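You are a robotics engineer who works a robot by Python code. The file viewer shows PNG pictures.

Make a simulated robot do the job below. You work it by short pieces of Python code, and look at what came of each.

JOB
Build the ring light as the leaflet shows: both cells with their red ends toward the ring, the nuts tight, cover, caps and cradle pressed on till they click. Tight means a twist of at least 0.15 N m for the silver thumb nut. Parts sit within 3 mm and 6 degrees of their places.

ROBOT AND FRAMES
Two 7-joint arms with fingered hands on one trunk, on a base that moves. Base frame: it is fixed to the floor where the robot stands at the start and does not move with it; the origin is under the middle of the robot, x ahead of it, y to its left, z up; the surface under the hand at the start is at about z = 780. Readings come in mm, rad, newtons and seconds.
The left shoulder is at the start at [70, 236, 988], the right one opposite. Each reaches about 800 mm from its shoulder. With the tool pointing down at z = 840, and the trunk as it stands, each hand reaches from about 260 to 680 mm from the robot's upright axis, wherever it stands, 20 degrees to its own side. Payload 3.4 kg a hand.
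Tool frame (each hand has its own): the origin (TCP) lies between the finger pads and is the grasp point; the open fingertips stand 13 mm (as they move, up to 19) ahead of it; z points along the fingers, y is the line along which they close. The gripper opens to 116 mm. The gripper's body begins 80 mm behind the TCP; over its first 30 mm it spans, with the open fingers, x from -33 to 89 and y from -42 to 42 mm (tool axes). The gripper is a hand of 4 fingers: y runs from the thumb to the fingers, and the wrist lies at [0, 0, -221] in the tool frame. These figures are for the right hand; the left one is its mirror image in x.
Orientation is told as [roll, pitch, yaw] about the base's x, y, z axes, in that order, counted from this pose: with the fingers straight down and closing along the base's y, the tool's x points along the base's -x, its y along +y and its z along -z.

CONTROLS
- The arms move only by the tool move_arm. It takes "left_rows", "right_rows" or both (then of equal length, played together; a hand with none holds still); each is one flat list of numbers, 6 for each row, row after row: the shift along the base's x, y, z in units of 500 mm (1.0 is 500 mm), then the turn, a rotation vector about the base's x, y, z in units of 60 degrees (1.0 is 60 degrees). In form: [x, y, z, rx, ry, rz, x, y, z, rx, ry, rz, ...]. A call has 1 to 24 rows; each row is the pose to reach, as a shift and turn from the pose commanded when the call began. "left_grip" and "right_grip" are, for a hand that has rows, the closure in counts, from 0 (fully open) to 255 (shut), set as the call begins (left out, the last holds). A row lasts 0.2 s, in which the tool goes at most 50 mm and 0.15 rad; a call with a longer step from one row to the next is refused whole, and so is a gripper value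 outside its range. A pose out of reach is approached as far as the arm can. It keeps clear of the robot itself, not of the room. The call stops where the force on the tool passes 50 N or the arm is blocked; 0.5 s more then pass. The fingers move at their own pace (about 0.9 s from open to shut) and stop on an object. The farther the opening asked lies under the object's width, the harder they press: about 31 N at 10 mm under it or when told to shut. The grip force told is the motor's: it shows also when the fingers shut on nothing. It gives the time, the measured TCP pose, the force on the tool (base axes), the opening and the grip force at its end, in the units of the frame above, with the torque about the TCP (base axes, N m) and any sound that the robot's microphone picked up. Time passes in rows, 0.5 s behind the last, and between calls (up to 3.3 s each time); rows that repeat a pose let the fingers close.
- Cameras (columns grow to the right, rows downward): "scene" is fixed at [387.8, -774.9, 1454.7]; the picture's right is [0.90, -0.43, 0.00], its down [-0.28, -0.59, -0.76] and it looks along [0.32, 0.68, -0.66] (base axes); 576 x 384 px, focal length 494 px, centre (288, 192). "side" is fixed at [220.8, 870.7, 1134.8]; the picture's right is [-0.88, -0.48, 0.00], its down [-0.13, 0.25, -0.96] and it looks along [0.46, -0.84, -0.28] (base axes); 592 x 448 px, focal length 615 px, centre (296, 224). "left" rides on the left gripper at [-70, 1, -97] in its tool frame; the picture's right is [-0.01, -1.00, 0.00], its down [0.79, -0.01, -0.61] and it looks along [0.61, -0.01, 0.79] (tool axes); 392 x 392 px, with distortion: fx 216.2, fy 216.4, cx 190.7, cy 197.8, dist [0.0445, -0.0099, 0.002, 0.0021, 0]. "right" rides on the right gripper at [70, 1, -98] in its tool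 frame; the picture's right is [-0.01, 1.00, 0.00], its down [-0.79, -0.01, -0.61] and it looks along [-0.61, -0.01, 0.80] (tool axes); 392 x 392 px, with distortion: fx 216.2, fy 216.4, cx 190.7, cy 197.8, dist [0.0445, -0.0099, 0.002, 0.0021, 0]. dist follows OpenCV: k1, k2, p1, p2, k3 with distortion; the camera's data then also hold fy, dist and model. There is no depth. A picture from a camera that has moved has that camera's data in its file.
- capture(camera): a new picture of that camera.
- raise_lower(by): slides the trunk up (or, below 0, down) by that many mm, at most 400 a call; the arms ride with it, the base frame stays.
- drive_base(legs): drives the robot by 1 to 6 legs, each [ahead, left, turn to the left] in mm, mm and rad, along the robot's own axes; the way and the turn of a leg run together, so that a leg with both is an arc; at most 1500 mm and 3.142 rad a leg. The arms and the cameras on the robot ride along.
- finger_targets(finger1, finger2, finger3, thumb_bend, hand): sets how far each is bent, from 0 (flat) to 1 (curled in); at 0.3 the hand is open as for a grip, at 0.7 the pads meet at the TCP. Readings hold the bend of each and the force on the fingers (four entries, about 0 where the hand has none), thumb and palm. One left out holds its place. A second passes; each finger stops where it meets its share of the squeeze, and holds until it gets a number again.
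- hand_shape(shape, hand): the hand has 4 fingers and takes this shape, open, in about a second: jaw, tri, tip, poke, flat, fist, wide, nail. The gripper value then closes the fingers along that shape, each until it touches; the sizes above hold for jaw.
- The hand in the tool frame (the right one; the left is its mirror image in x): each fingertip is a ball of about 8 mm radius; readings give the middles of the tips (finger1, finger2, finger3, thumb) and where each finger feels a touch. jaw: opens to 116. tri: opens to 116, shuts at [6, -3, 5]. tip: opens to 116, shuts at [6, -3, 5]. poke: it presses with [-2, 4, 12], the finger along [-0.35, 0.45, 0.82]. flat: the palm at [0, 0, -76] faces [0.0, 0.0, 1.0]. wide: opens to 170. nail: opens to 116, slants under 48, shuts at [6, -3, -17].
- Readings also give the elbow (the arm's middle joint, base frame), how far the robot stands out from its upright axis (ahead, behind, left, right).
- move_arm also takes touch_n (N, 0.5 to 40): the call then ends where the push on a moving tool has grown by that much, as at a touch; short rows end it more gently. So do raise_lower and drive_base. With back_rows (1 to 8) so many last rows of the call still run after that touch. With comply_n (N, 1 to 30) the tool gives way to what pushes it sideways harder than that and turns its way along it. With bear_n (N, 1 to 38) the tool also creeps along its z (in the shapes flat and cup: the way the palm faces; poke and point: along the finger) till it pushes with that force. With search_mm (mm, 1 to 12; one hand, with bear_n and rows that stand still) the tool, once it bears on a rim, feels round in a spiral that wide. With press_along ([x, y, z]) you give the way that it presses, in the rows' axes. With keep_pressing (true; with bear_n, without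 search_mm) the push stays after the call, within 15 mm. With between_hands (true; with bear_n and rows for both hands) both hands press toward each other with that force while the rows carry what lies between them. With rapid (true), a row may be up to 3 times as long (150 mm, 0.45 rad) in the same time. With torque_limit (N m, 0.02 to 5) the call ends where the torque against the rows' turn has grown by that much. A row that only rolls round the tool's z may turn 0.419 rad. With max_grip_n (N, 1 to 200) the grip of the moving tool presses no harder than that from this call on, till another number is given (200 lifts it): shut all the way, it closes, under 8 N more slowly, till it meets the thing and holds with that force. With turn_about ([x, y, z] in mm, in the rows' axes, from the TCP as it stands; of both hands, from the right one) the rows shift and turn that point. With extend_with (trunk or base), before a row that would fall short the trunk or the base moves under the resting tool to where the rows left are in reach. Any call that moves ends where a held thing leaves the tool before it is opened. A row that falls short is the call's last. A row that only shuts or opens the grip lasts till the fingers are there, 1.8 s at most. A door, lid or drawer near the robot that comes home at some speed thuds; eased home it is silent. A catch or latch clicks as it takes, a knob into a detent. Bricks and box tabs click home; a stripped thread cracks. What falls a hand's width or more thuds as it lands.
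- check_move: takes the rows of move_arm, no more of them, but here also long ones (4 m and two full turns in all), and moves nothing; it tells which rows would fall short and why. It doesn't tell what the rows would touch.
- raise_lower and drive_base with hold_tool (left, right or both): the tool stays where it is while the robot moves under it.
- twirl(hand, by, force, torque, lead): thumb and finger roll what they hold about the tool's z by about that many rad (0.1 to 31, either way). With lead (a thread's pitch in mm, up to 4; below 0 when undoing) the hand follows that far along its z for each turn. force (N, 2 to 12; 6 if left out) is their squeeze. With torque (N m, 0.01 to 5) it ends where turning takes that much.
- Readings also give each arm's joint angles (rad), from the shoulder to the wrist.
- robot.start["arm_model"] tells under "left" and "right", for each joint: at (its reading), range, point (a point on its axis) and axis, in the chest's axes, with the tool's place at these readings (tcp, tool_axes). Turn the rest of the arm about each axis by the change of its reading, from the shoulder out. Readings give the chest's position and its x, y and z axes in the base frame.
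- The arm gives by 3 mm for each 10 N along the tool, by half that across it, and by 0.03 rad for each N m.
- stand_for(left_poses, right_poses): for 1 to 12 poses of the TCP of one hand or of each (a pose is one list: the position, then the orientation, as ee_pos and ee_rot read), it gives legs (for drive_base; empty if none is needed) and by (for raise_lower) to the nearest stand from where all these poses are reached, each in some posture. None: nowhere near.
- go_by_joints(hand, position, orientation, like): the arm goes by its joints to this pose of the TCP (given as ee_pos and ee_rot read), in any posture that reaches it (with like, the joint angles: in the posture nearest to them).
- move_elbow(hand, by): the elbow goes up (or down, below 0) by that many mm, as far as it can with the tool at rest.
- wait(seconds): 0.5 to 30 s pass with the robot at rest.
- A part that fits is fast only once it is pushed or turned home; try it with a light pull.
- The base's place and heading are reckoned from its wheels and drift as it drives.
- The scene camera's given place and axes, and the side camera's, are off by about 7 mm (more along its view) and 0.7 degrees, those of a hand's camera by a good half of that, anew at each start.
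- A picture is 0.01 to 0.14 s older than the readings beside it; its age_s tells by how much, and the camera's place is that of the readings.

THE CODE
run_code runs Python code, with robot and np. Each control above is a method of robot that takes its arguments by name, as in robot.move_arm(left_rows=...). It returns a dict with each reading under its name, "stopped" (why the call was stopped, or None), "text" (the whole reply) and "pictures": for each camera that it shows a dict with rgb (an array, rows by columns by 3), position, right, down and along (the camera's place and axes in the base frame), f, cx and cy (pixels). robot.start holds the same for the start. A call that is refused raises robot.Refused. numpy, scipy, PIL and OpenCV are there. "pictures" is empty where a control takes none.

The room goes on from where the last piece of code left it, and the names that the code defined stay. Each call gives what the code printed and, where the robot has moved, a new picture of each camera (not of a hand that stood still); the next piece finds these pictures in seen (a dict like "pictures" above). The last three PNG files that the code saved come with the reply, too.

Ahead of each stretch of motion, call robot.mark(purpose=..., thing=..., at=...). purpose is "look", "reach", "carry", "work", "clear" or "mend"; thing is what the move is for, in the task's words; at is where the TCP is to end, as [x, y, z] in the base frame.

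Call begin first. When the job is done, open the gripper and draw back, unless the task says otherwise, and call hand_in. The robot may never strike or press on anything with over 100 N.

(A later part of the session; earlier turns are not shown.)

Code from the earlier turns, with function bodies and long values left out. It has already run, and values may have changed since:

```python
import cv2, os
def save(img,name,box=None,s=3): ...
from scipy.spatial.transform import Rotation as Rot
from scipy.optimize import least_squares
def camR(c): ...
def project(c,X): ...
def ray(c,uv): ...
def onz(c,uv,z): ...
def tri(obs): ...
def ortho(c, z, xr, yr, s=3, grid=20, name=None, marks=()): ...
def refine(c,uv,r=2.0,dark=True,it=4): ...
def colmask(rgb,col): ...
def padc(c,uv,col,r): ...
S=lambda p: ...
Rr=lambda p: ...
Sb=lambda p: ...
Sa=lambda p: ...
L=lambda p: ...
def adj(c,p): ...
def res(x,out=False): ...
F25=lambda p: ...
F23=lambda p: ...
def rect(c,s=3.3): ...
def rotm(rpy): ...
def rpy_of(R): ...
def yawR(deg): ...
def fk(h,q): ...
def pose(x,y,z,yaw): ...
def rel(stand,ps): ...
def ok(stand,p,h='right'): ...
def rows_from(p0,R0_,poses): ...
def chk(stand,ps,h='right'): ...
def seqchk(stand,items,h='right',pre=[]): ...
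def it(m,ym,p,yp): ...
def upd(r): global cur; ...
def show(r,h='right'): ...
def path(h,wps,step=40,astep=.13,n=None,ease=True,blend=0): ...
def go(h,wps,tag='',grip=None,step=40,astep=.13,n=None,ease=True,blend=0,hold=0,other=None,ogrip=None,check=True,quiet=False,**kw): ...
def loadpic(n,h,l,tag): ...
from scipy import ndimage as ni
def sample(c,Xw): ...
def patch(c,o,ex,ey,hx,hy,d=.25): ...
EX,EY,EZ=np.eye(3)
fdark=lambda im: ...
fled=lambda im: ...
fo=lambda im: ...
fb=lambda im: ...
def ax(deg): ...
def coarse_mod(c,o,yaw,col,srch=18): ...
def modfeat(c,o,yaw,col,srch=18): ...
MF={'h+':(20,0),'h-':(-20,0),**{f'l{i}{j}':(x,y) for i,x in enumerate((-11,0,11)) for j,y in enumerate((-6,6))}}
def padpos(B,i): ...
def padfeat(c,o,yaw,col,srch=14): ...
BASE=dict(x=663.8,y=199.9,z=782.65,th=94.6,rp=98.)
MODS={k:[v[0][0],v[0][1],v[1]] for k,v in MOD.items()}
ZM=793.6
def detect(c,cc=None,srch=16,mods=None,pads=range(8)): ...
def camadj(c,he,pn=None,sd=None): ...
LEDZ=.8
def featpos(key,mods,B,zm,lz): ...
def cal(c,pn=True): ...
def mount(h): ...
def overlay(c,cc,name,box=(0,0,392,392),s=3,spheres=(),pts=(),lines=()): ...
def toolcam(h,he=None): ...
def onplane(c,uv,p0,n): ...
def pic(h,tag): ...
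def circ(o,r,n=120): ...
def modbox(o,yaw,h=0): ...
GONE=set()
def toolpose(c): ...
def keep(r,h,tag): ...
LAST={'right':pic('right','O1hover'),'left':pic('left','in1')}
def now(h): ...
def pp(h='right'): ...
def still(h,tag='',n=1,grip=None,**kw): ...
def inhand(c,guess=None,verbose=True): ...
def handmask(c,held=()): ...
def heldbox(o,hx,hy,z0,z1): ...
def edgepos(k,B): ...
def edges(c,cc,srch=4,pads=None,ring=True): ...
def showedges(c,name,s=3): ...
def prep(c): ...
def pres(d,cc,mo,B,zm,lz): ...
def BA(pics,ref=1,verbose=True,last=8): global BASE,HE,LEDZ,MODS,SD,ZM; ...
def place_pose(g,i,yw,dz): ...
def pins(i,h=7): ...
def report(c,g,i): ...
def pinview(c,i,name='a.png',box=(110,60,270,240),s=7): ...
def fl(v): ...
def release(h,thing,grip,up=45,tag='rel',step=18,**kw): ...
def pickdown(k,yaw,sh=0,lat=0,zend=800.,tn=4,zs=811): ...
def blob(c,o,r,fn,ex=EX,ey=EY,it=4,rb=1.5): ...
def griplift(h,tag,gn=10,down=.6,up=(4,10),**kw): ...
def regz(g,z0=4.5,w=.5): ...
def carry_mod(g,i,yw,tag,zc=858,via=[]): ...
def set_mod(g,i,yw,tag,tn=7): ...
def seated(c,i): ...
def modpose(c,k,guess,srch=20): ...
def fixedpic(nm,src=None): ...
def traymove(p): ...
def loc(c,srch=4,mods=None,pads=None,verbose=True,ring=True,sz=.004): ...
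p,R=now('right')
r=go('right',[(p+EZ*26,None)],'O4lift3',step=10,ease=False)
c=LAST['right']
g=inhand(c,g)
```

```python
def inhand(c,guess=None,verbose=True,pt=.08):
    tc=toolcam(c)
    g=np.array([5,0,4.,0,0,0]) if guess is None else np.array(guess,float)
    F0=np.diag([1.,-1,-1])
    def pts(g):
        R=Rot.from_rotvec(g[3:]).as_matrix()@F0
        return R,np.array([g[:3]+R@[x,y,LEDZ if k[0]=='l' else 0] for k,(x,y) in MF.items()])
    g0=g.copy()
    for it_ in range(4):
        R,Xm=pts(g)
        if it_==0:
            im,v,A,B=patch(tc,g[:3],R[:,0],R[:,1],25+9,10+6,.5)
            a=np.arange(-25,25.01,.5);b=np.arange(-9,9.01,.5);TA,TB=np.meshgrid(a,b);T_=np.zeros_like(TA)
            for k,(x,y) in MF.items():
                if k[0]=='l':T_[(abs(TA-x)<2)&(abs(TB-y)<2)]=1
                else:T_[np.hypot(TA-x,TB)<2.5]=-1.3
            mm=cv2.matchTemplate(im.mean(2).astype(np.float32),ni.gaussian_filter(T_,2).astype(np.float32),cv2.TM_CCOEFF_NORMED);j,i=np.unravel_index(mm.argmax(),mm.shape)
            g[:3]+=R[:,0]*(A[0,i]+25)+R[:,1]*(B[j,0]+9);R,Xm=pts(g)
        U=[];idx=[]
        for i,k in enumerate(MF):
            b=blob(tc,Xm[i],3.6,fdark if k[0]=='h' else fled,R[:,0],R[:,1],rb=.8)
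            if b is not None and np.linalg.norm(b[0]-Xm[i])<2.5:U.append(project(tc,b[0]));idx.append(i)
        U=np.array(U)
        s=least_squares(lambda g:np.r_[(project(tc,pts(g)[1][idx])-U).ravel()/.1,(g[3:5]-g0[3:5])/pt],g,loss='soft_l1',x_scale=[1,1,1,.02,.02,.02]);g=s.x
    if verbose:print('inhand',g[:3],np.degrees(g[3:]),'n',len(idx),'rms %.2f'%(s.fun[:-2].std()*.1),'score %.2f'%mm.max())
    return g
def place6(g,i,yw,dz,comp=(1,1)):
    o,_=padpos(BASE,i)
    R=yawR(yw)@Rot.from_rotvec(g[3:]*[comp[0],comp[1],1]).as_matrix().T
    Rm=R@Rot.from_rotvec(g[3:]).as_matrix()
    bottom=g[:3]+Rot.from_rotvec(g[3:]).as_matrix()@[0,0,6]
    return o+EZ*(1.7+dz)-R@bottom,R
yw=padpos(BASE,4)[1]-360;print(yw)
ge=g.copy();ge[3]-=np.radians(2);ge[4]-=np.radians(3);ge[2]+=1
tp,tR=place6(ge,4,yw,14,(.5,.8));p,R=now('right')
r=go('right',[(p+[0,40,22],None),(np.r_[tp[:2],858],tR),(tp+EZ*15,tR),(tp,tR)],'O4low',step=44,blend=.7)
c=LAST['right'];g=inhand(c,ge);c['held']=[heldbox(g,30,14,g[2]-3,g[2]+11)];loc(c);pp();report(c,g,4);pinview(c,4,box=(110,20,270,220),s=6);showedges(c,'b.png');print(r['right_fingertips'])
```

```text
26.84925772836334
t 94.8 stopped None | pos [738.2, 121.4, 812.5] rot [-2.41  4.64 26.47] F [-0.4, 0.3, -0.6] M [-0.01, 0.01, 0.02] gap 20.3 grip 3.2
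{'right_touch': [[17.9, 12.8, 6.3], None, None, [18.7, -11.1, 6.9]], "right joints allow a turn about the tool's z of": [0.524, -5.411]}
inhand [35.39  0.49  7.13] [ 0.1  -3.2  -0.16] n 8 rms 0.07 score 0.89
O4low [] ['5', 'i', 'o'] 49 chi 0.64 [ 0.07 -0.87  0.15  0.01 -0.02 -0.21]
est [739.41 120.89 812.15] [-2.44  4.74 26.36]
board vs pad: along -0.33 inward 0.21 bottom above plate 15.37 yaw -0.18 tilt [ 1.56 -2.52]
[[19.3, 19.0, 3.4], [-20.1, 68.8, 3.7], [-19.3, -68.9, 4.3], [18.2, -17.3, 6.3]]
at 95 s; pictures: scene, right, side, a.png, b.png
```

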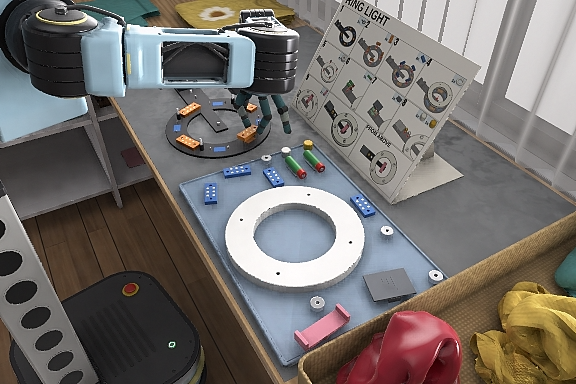

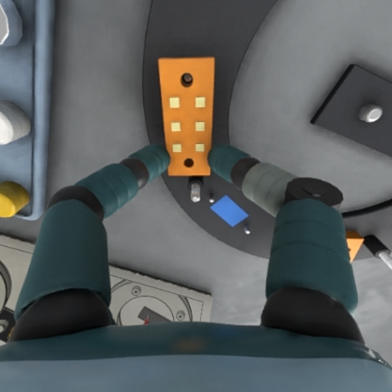

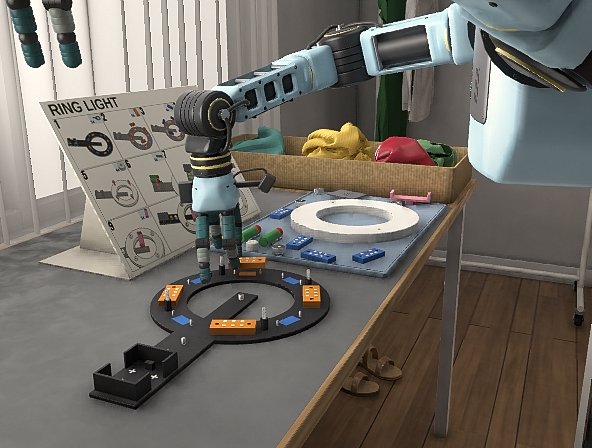

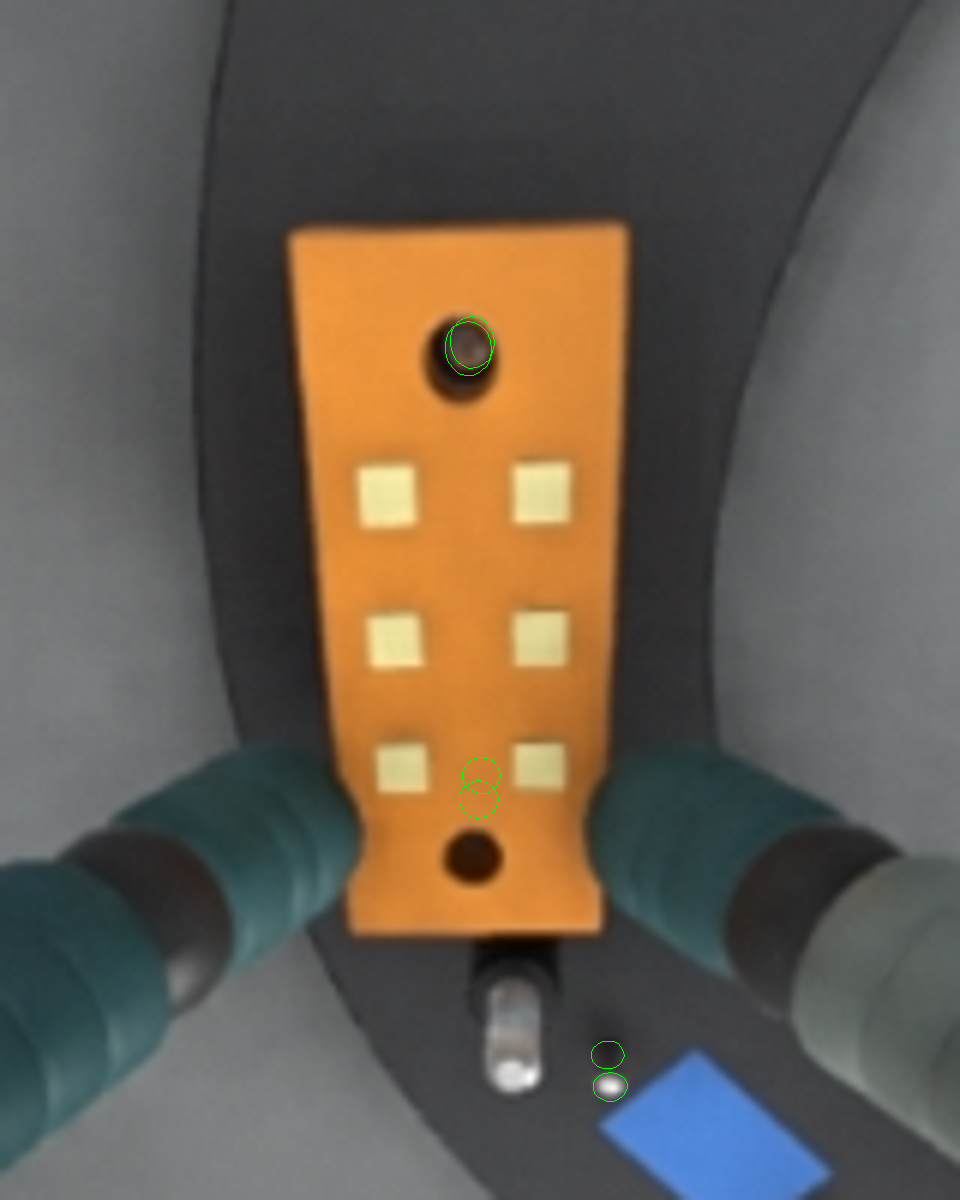

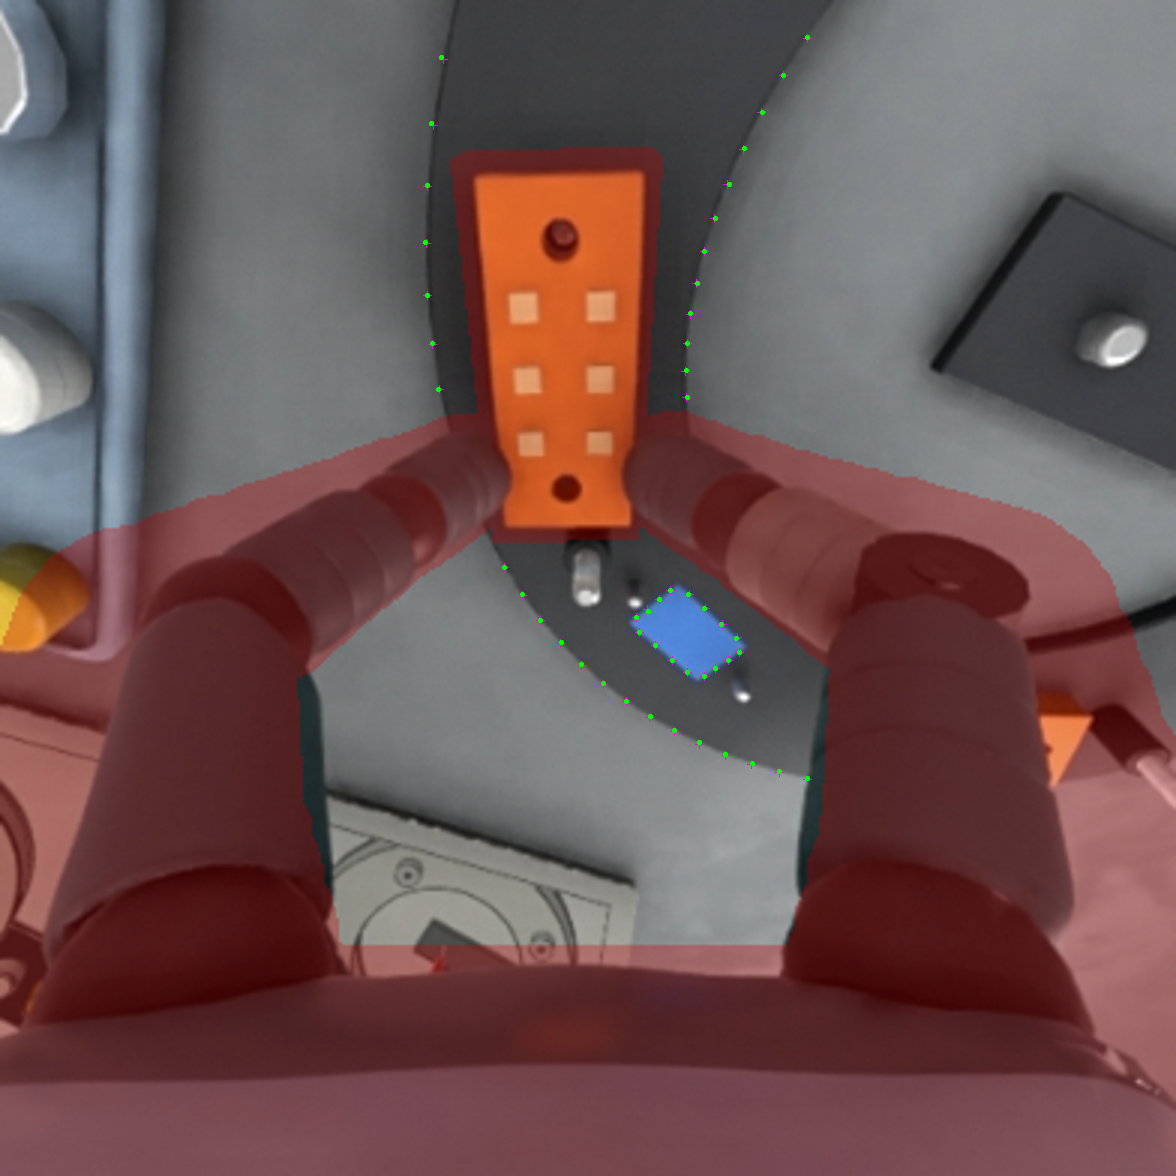

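```python
tp,tR=place6(g,4,yw,10,(0,.9));tp2,_=place6(g,4,yw,-3,(0,.9))
r=go('right',[(tp,tR),(tp2,tR)],'O4set',step=2.2,astep=.02,ease=False,touch_n=3.5)
c=LAST['right'];g2=inhand(c,g);c['held']=[heldbox(g,30,14,g[2]-3,g[2]+11)];loc(c);pp();report(c,g2,4);pinview(c,4,box=(110,20,270,220),s=6)
```

```text
t 97.1 stopped stopped in row 9 (right hand): the force on the tool changed by as much as was asked; the commanded pose now lies on the row's line, as far along as the tool got | pos [738.6, 120.9, 800.4] rot [-0.34  2.81 26.7 ] F [-1.2, 1.3, 1.9] M [-0.07, 0.01, 0.0] gap 20.6 grip 4.2
{'right_touch': [[18.3, 13.1, 6.0], None, None, [16.7, -11.9, 8.3]], "right joints allow a turn about the tool's z of": [0.524, -5.411], 'stopped in row 9 (right hand)': "the force on the tool changed by as much as was asked; the commanded pose now lies on the row's line, as far along as the tool got"}
inhand [35.4   1.08  7.2 ] [ 1.65 -4.9   0.13] n 8 rms 0.12 score 0.82
O4set [] ['5', 'i', 'o'] 47 chi 0.49 [ 0.2  -1.04 -0.19  0.01 -0.03 -0.19]
est [740.69 119.66 799.12] [-0.22  2.9  26.57]
board vs pad: along 0.40 inward -0.72 bottom above plate 1.12 yaw -0.32 tilt [-1.99 -1.87]
at 97 s; pictures: scene, right, side, a.png
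```

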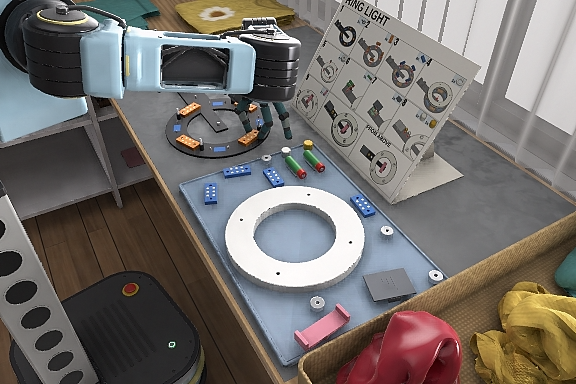

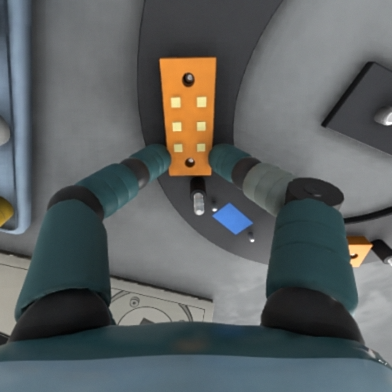

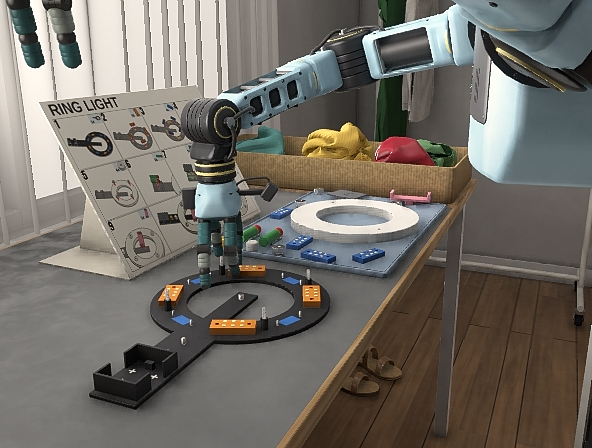

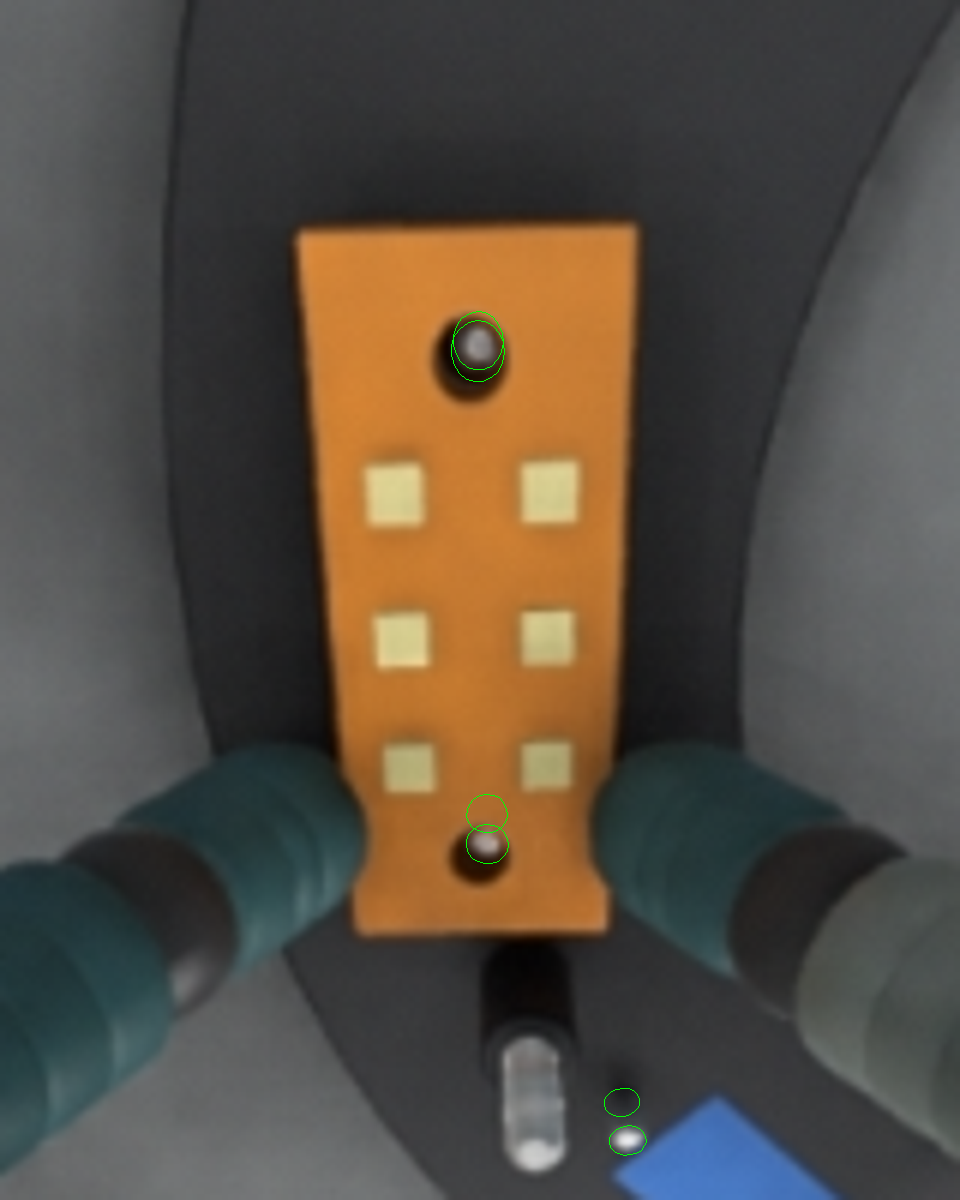

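```python
GONE.add(4)
p,R=now('right');robot.mark(purpose='clear',thing='orange LED board',at=fl(p+EZ*45))
r=upd(robot.finger_targets(finger1=.55,thumb_bend=.55,hand='right'));print(r['right_fingertips'])
r=go('right',[(p+EZ*48,26.6)],'O4rel',step=18)
c=LAST['right'];loc(c);seated(c,4);save(c['rgb'],'a.png',(60,0,330,260),4)
m=MODS['B3n'];G=np.array([m[0],m[1],0])
robot.mark(purpose='reach',thing='blue LED board',at=fl(G+EZ*800))
r=go('right',[(G+[5,30,855],m[2]-8),(G+EZ*826,m[2])],'B3pre',step=30,blend=1,grip=188);print(r['right_shape'],r['right_fingertips'])
c=LAST['right'];loc(c);pp()
overlay(c,toolcam('right'),'b.png',(0,0,392,330),3.3,spheres=[(t,8) for t in c['tips']]);
```

```text
[[18.9, 29.7, 4.0], [-20.1, 68.8, 3.7], [-19.3, -68.9, 4.3], [17.9, -29.7, 4.5]]
t 99.4 stopped None | pos [738.6, 121.1, 848.5] rot [-0.17  0.   26.64] F [-0.1, -0.8, 0.1] M [0.0, 0.0, 0.0] gap 44.5 grip 0.2
{"right joints allow a turn about the tool's z of": [0.524, -5.411]}
O4rel [] ['5', '7', 'i', 'o'] 52 chi 0.33 [ 0.77  0.33 -1.03  0.01 -0.02 -0.08]
LED offsets along/in 1.01 -0.62 6
t 102.4 stopped None | pos [695.9, -50.5, 825.2] rot [ 0.23 -0.17 90.99] F [-0.5, 0.6, 0.0] M [0.05, -0.01, -0.03] gap 31.2 grip 0.0
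{"right joints allow a turn about the tool's z of": [1.745, -4.189]}
tip [[19.1, 24.3, 3.0], [-18.8, 23.7, 4.8], [-18.8, -24.0, 5.2], [19.1, -23.4, 5.1]]
B3pre ['B3n'] ['3', '5', 'i'] 36 chi 0.55 [ 0.59  0.69  1.35  0.    0.18 -0.01]
est [698.25 -51.57 824.69] [ 0.38 -0.21 91.13]
at 102 s; pictures: scene, right, side, a.png, b.png
```

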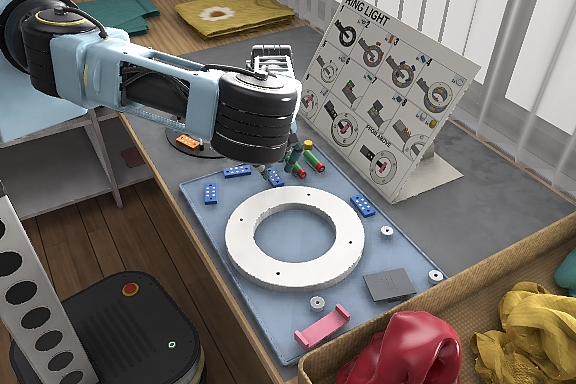

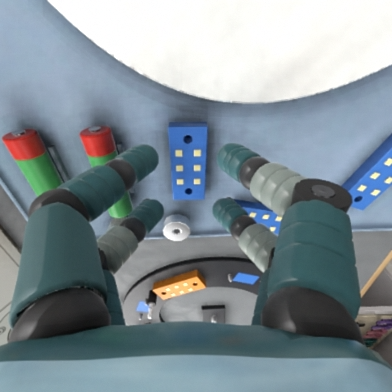

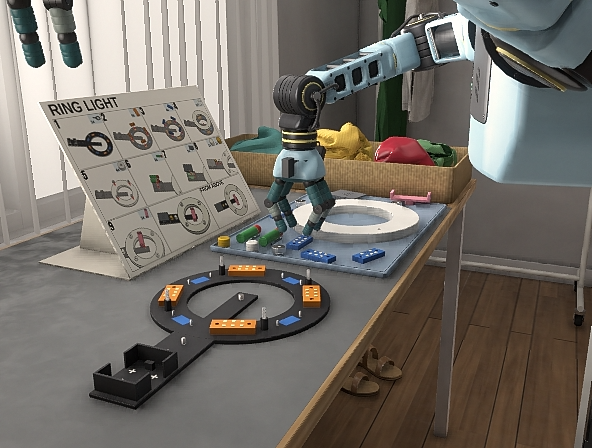

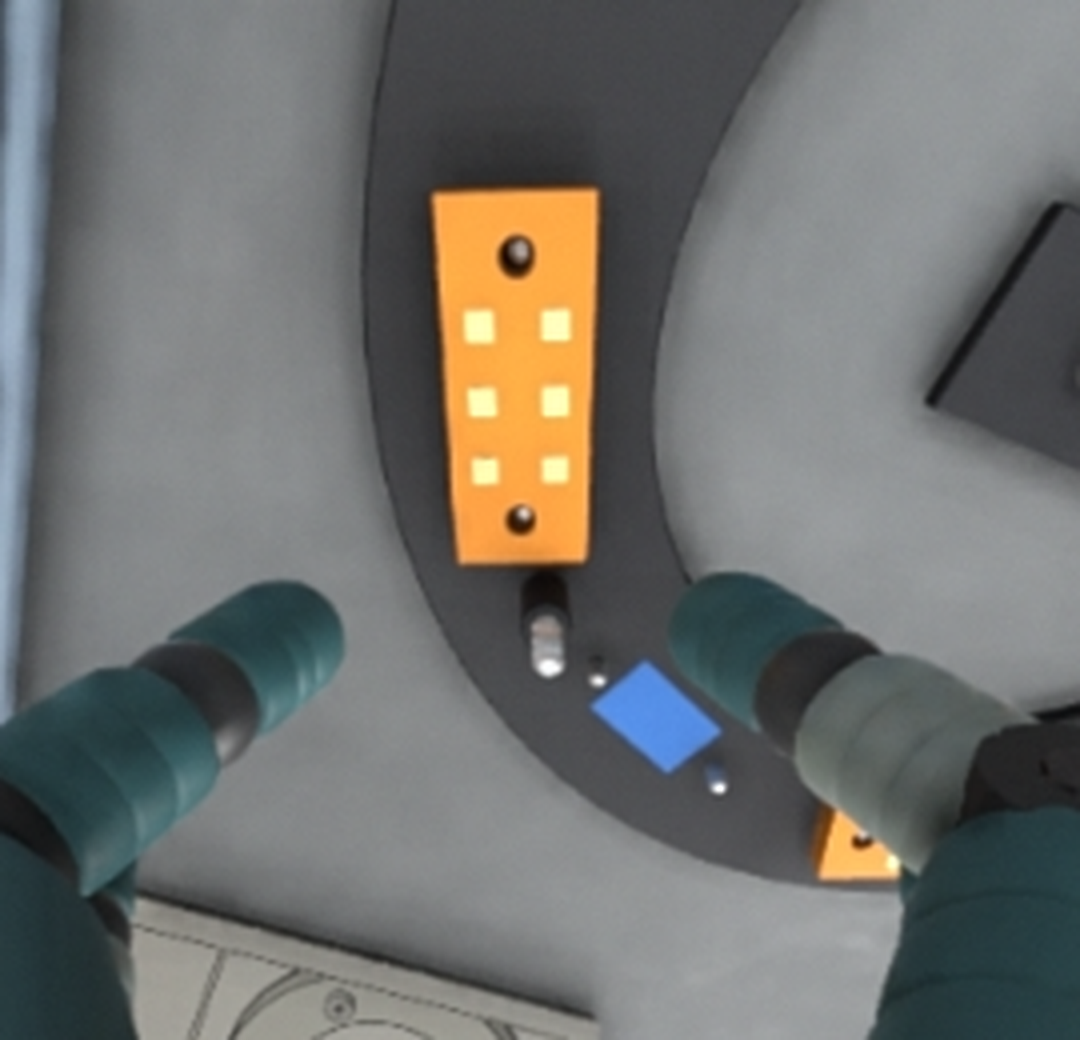

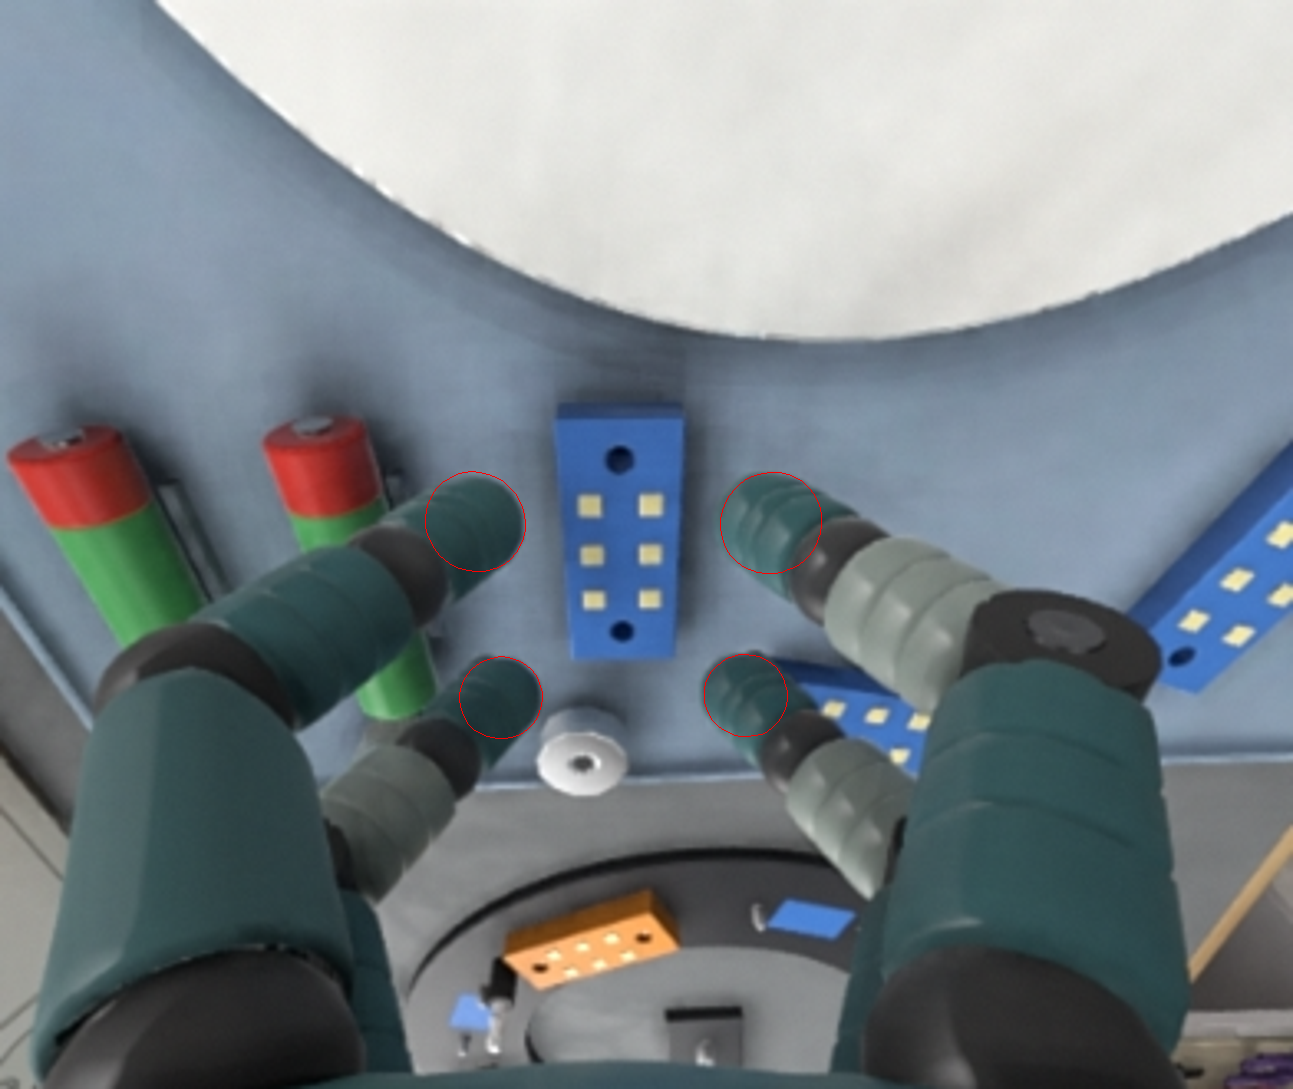

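```python
def pickdown(m,yaw,tag,sh=0,lat=0,tn=3.5,grip=None):
    ex,ey=ax(yaw);G=np.array([m[0],m[1],0])+ex*sh+ey*lat
    h='right';p,R=now(h);Rt=yawR(yaw);zs=ZM+13
    n1=max(1,int(np.ceil((p[2]-zs)/8)))
    ps=path(h,[(G+EZ*(zs+min(6,(p[2]-zs)/2)),yaw),(G+EZ*zs,yaw)],n=n1,ease=False)
    for z in np.linspace(zs,ZM+1,6)[1:]:ps.append((G+EZ*z,Rt))
    kw={} if grip is None else{'right_grip':grip}
    r=upd(robot.move_arm(right_rows=rows_from(p,R,ps),touch_n=tn,**kw));keep(r,h,tag+'down');show(r,h);print(r['right_fingertips'],r.get('right_touch'))
    loc(LAST[h]);pp();return inhand(LAST[h],[sh,-lat,4.5,0,0,0])
m=modpose(LAST['right'],'B3',MODS['B3n'],4)
g=pickdown(m,m[2],'B3')
if g[2]<5.8:
    GONE.add('B3n');robot.mark(purpose='carry',thing='blue LED board',at=fl(padpos(BASE,5)[0]+EZ*13))
    r=griplift('right','B3lift',down=.8);g=inhand(LAST['right'],g)
```

```text
t 104.7 stopped stopped in row 8 (right hand): the force on the tool changed by as much as was asked; the commanded pose now lies on the row's line, as far along as the tool got | pos [696.0, -48.4, 802.2] rot [-0.11 -0.06 90.53] F [0.1, -0.8, 0.4] M [-0.02, -0.02, 0.0] gap 30.9 grip 0.1
[[19.1, 24.3, 3.0], [-18.8, 23.7, 4.8], [-18.8, -24.0, 5.2], [19.1, -23.4, 5.1]] None
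B3down ['B3n'] ['3', 'i'] 18 chi 0.69 [ 0.02  0.94 -0.11  0.03  0.02  0.15]
est [697.61 -50.57 801.18] [-0.13  0.02 90.66]
inhand [ 0.32 -0.61  5.81] [ 0.27 -0.66 -0.09] n 8 rms 0.09 score 0.89
at 105 s; pictures: scene, right, side
```

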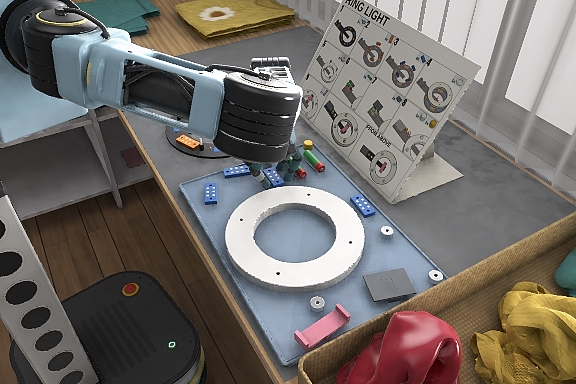

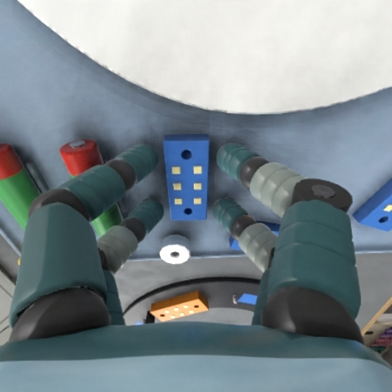

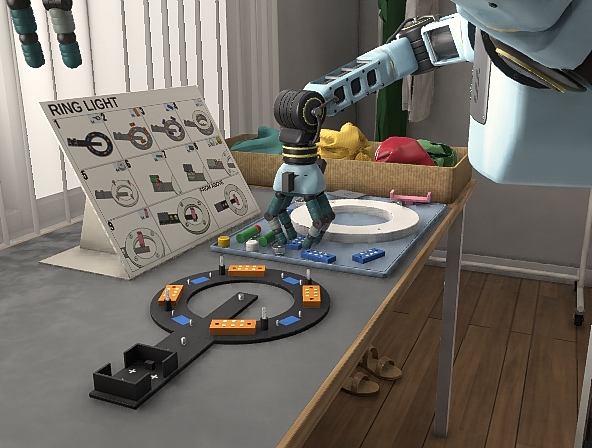

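```python
GONE.add('B3n');robot.mark(purpose='carry',thing='blue LED board',at=fl(padpos(BASE,5)[0]+EZ*13))
r=griplift('right','B3lift',down=1.4);g=inhand(LAST['right'],g);print(r['right_finger forces'])
if abs(np.degrees(g[3]))<5 and r['right_finger_gap']>19.5:
    yw=padpos(BASE,5)[1]-360;print(yw)
    g=carry_mod(g,5,yw,'B3low')
```

```text
t 106.4 stopped None | pos [696.2, -50.0, 813.4] rot [-0.11  0.   90.53] F [0.0, 0.1, 0.2] M [-0.02, -0.01, 0.04] gap 19.6 grip 9.6
[[18.8, 17.6, 4.3], [-18.9, 17.5, 3.9], [-18.6, -16.6, 5.1], [18.2, -17.6, 4.2]] [[18.9, 13.1, 4.9], [-18.3, 12.4, 5.2], [-19.2, -10.7, 5.3], [18.8, -11.0, 5.0]]
inhand [-0.34  0.22  5.86] [-0.57 -1.4   1.13] n 8 rms 0.14 score 0.82
[8.4, 9.0, 8.6, 0.0, 8.3, 0.0]
71.84925772836334
t 109.8 stopped None | pos [756.4, 162.3, 810.6] rot [ 0.23 -0.06 73.11] F [-0.6, -0.3, 0.6] M [-0.02, 0.01, 0.01] gap 19.6 grip 9.7
{'right_touch': [[19.0, 13.3, 4.8], [-18.0, 12.1, 5.3], [-19.3, -11.5, 6.8], [18.9, -10.5, 6.3]], "right joints allow a turn about the tool's z of": [1.396, -4.538]}
inhand [-0.34  0.13  6.22] [-2.05 -1.85  0.93] n 8 rms 0.11 score 0.87
B3low [] ['i', 'o'] 29 chi 0.18 [ 0.1  -0.45  0.07  0.   -0.    0.01]
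est [757.84 162.16 810.84] [ 0.27  0.1  73.17]
board vs pad: along 0.29 inward -1.09 bottom above plate 12.89 yaw 0.35 tilt [-1.72  2.33]
at 110 s; pictures: scene, right, side, a.png, b.png
```

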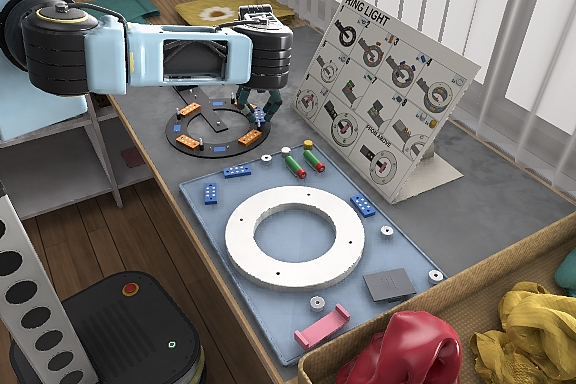

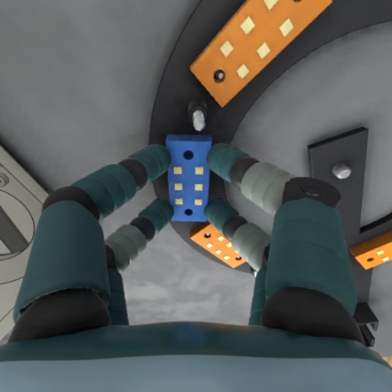

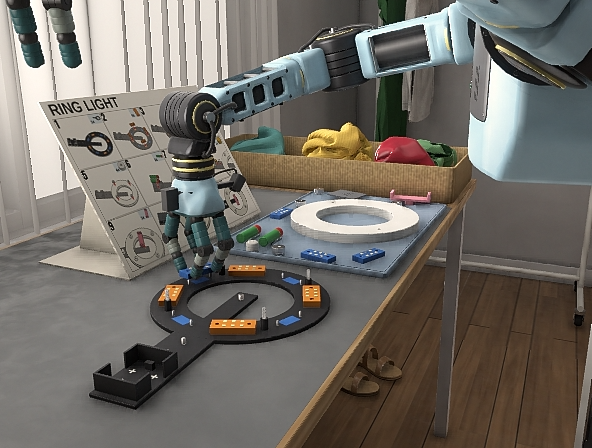

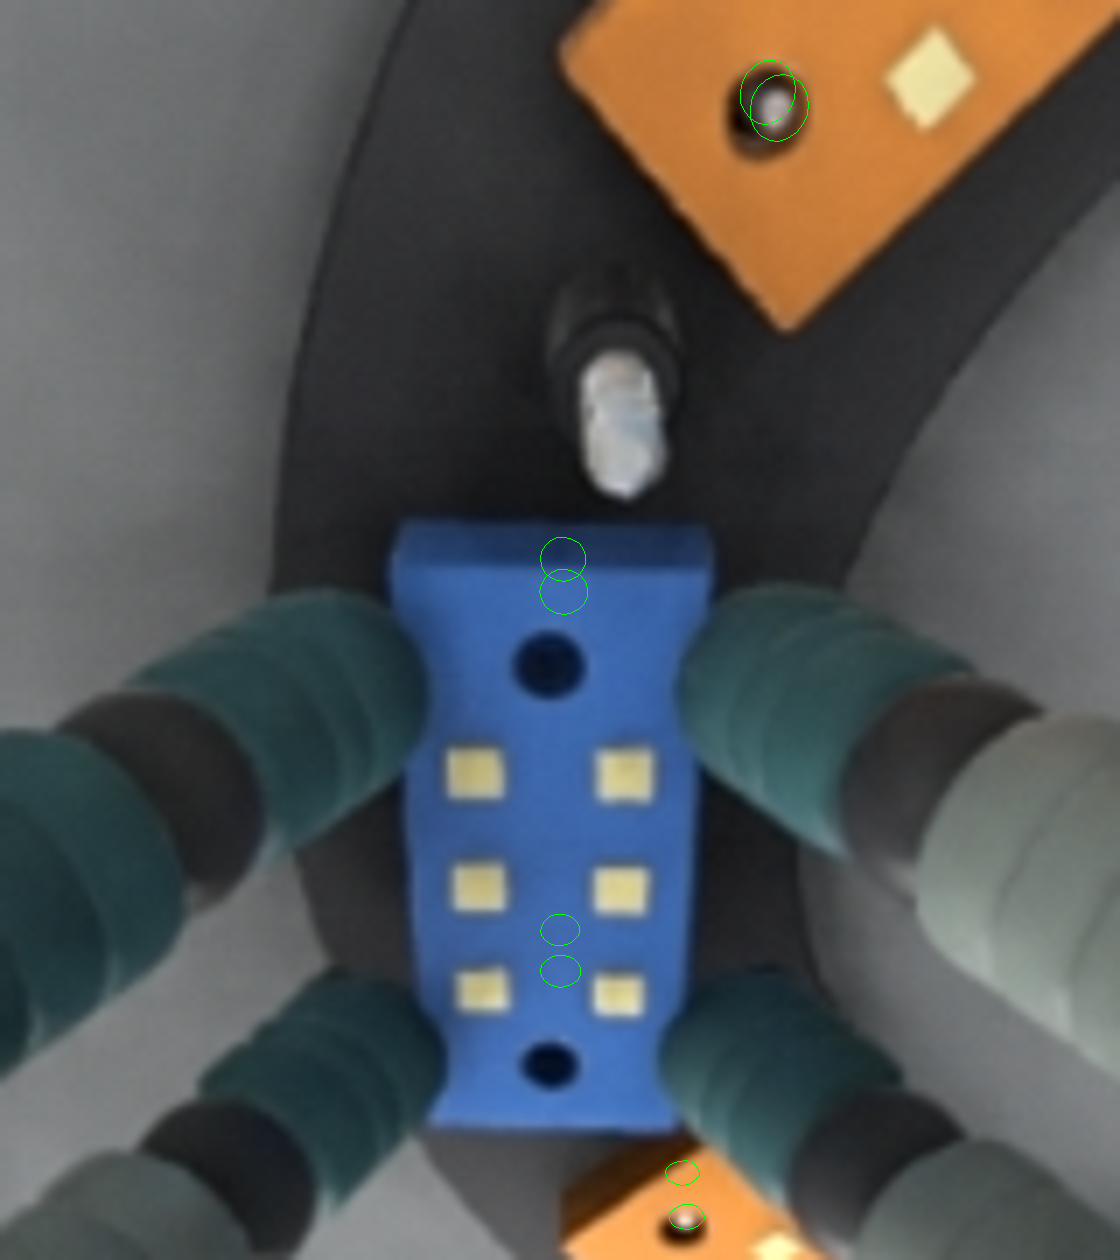

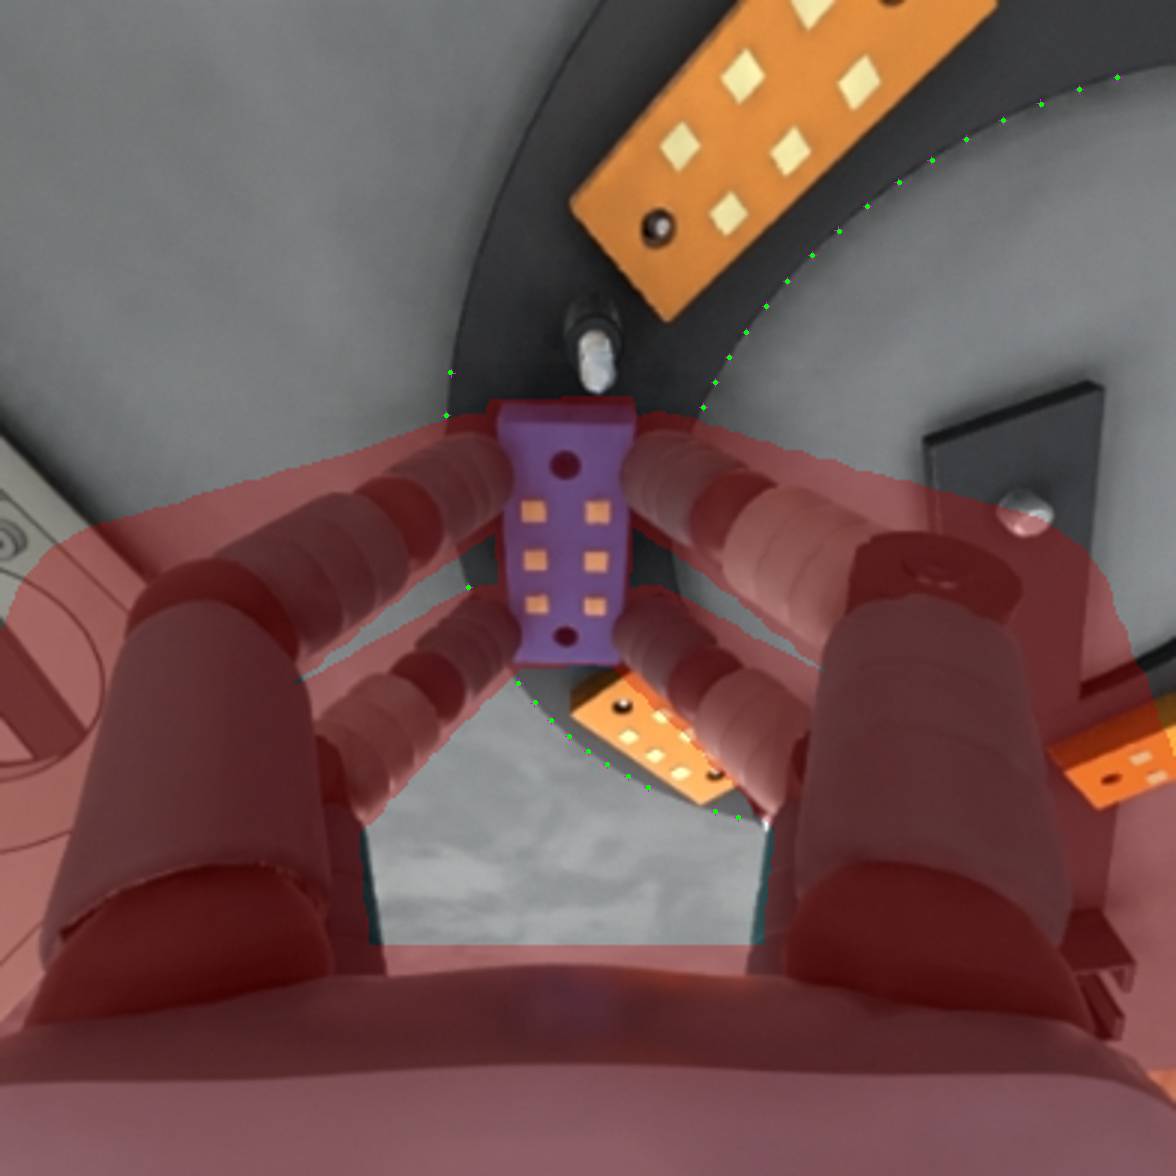

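```python
def regz(g,z0=5.4,w=.5):
    tc=toolcam('right');d=g[:3]-tc['position'];zt=g[2]+(z0-g[2])*w;g=g.copy();g[:3]=tc['position']+d*(zt-tc['position'][2])/d[2];return g
set_mod(g,5,yw,'B3set',tn=6)
```

```text
t 112.0 stopped stopped in row 8 (right hand): the force on the tool changed by as much as was asked; the commanded pose now lies on the row's line, as far along as the tool got | pos [755.1, 163.7, 800.9] rot [-0.4   0.17 72.65] F [0.4, 0.9, 3.2] M [-0.06, 0.0, 0.02] gap 20.4 grip 10.1
{'right_touch': [[19.3, 12.8, 5.1], [-17.9, 12.3, 5.0], [-19.3, -11.9, 5.1], [18.9, -10.8, 6.5]], "right joints allow a turn about the tool's z of": [1.396, -4.538], 'stopped in row 8 (right hand)': "the force on the tool changed by as much as was asked; the commanded pose now lies on the row's line, as far along as the tool got"}
B3set [] ['i', 'o'] 26 chi 0.27 [ 0.58  0.12  0.36  0.01 -0.01 -0.04]
est [756.32 162.88 799.5 ] [-0.3   0.22 72.71]
board vs pad: along 0.49 inward 0.54 bottom above plate 1.55 yaw -0.09 tilt [-1.62  1.75]
at 112 s; pictures: scene, right, side, a.png
```

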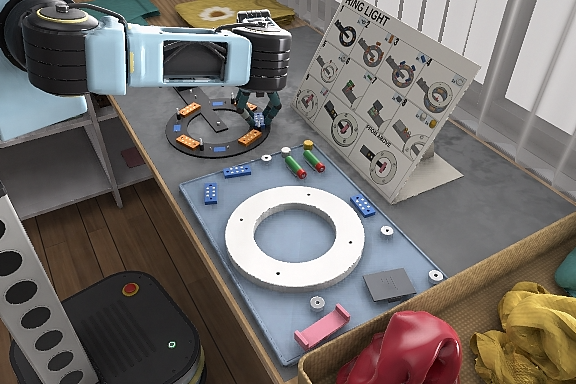

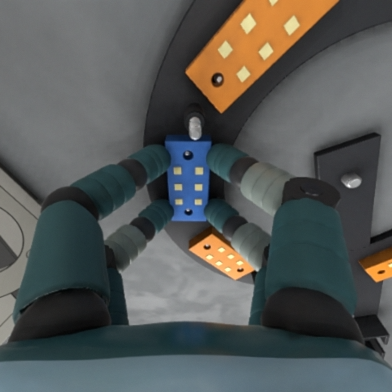

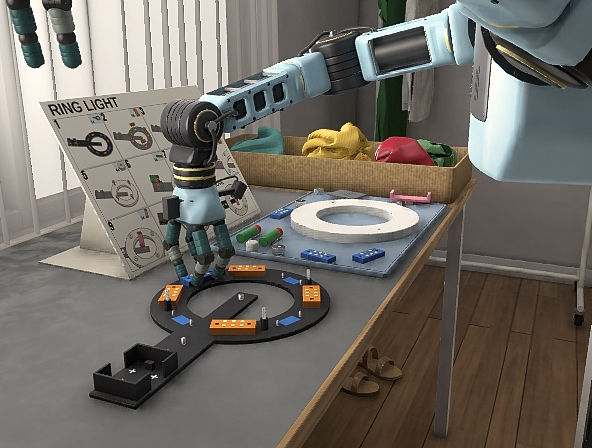

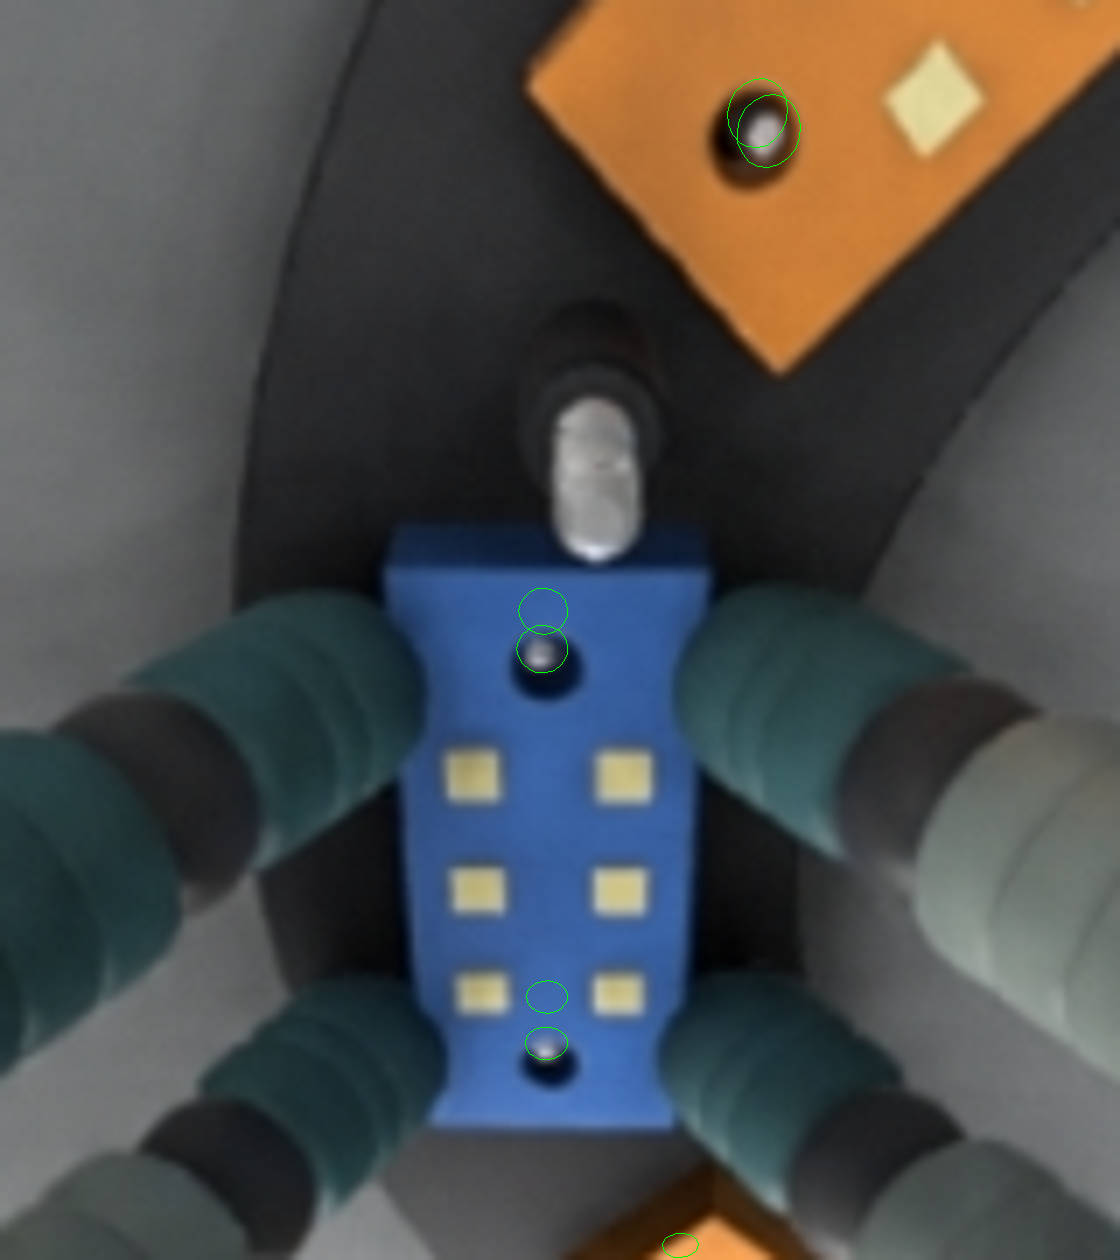

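```python
GONE.add(5)
r=release('right','blue LED board',186,50,'B3rel')
c=LAST['right'];loc(c);seated(c,5)
m=MODS['B4n'];ex,ey=ax(m[2])
def pitched(yaw,pit): return yawR(yaw)@Rot.from_rotvec([0,np.radians(-pit),0]).as_matrix()
A_=np.array([19,0,5.])
Rp=pitched(m[2],18);ball=np.array([m[0],m[1],822])-ex*41
robot.mark(purpose='reach',thing='blue LED board',at=fl(ball-Rp@A_-EZ*25))
r=go('right',[(ball-Rp@A_+[-8,25,36],Rp),(ball-Rp@A_,Rp)],'B4pre',step=38,blend=1,grip=250);print(r['right_fingertips'])
c=LAST['right'];loc(c);pp()
overlay(c,toolcam('right'),'b.png',(0,0,392,330),3.3,spheres=[(t,8) for t in c['tips']]);
```

```text
t 114.2 stopped None | pos [755.0, 163.8, 849.3] rot [-0.29  0.11 72.65] F [-0.4, -0.1, -0.5] M [0.03, -0.01, -0.01] gap 32.3 grip 0.1
B3rel [] ['i', 'o'] 34 chi 0.27 [ 0.27  0.45  1.42  0.01 -0.01 -0.04]
LED offsets along/in 1.04 0.19 6
t 117.7 stopped None | pos [818.3, -227.8, 834.5] rot [  0.17 -18.39  88.46] F [-0.5, -0.1, -0.2] M [0.01, 0.02, -0.02] gap 2.6 grip 0.1
{"right joints allow a turn about the tool's z of": [2.793, -3.142]}
[[19.7, 8.9, 4.0], [-19.3, 8.9, 3.9], [-19.5, -9.2, 5.1], [18.8, -9.0, 4.7]]
no features
est [ 819.37 -229.55  832.61] [  0.09 -18.38  88.57]
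at 118 s; pictures: scene, right, side, b.png
```

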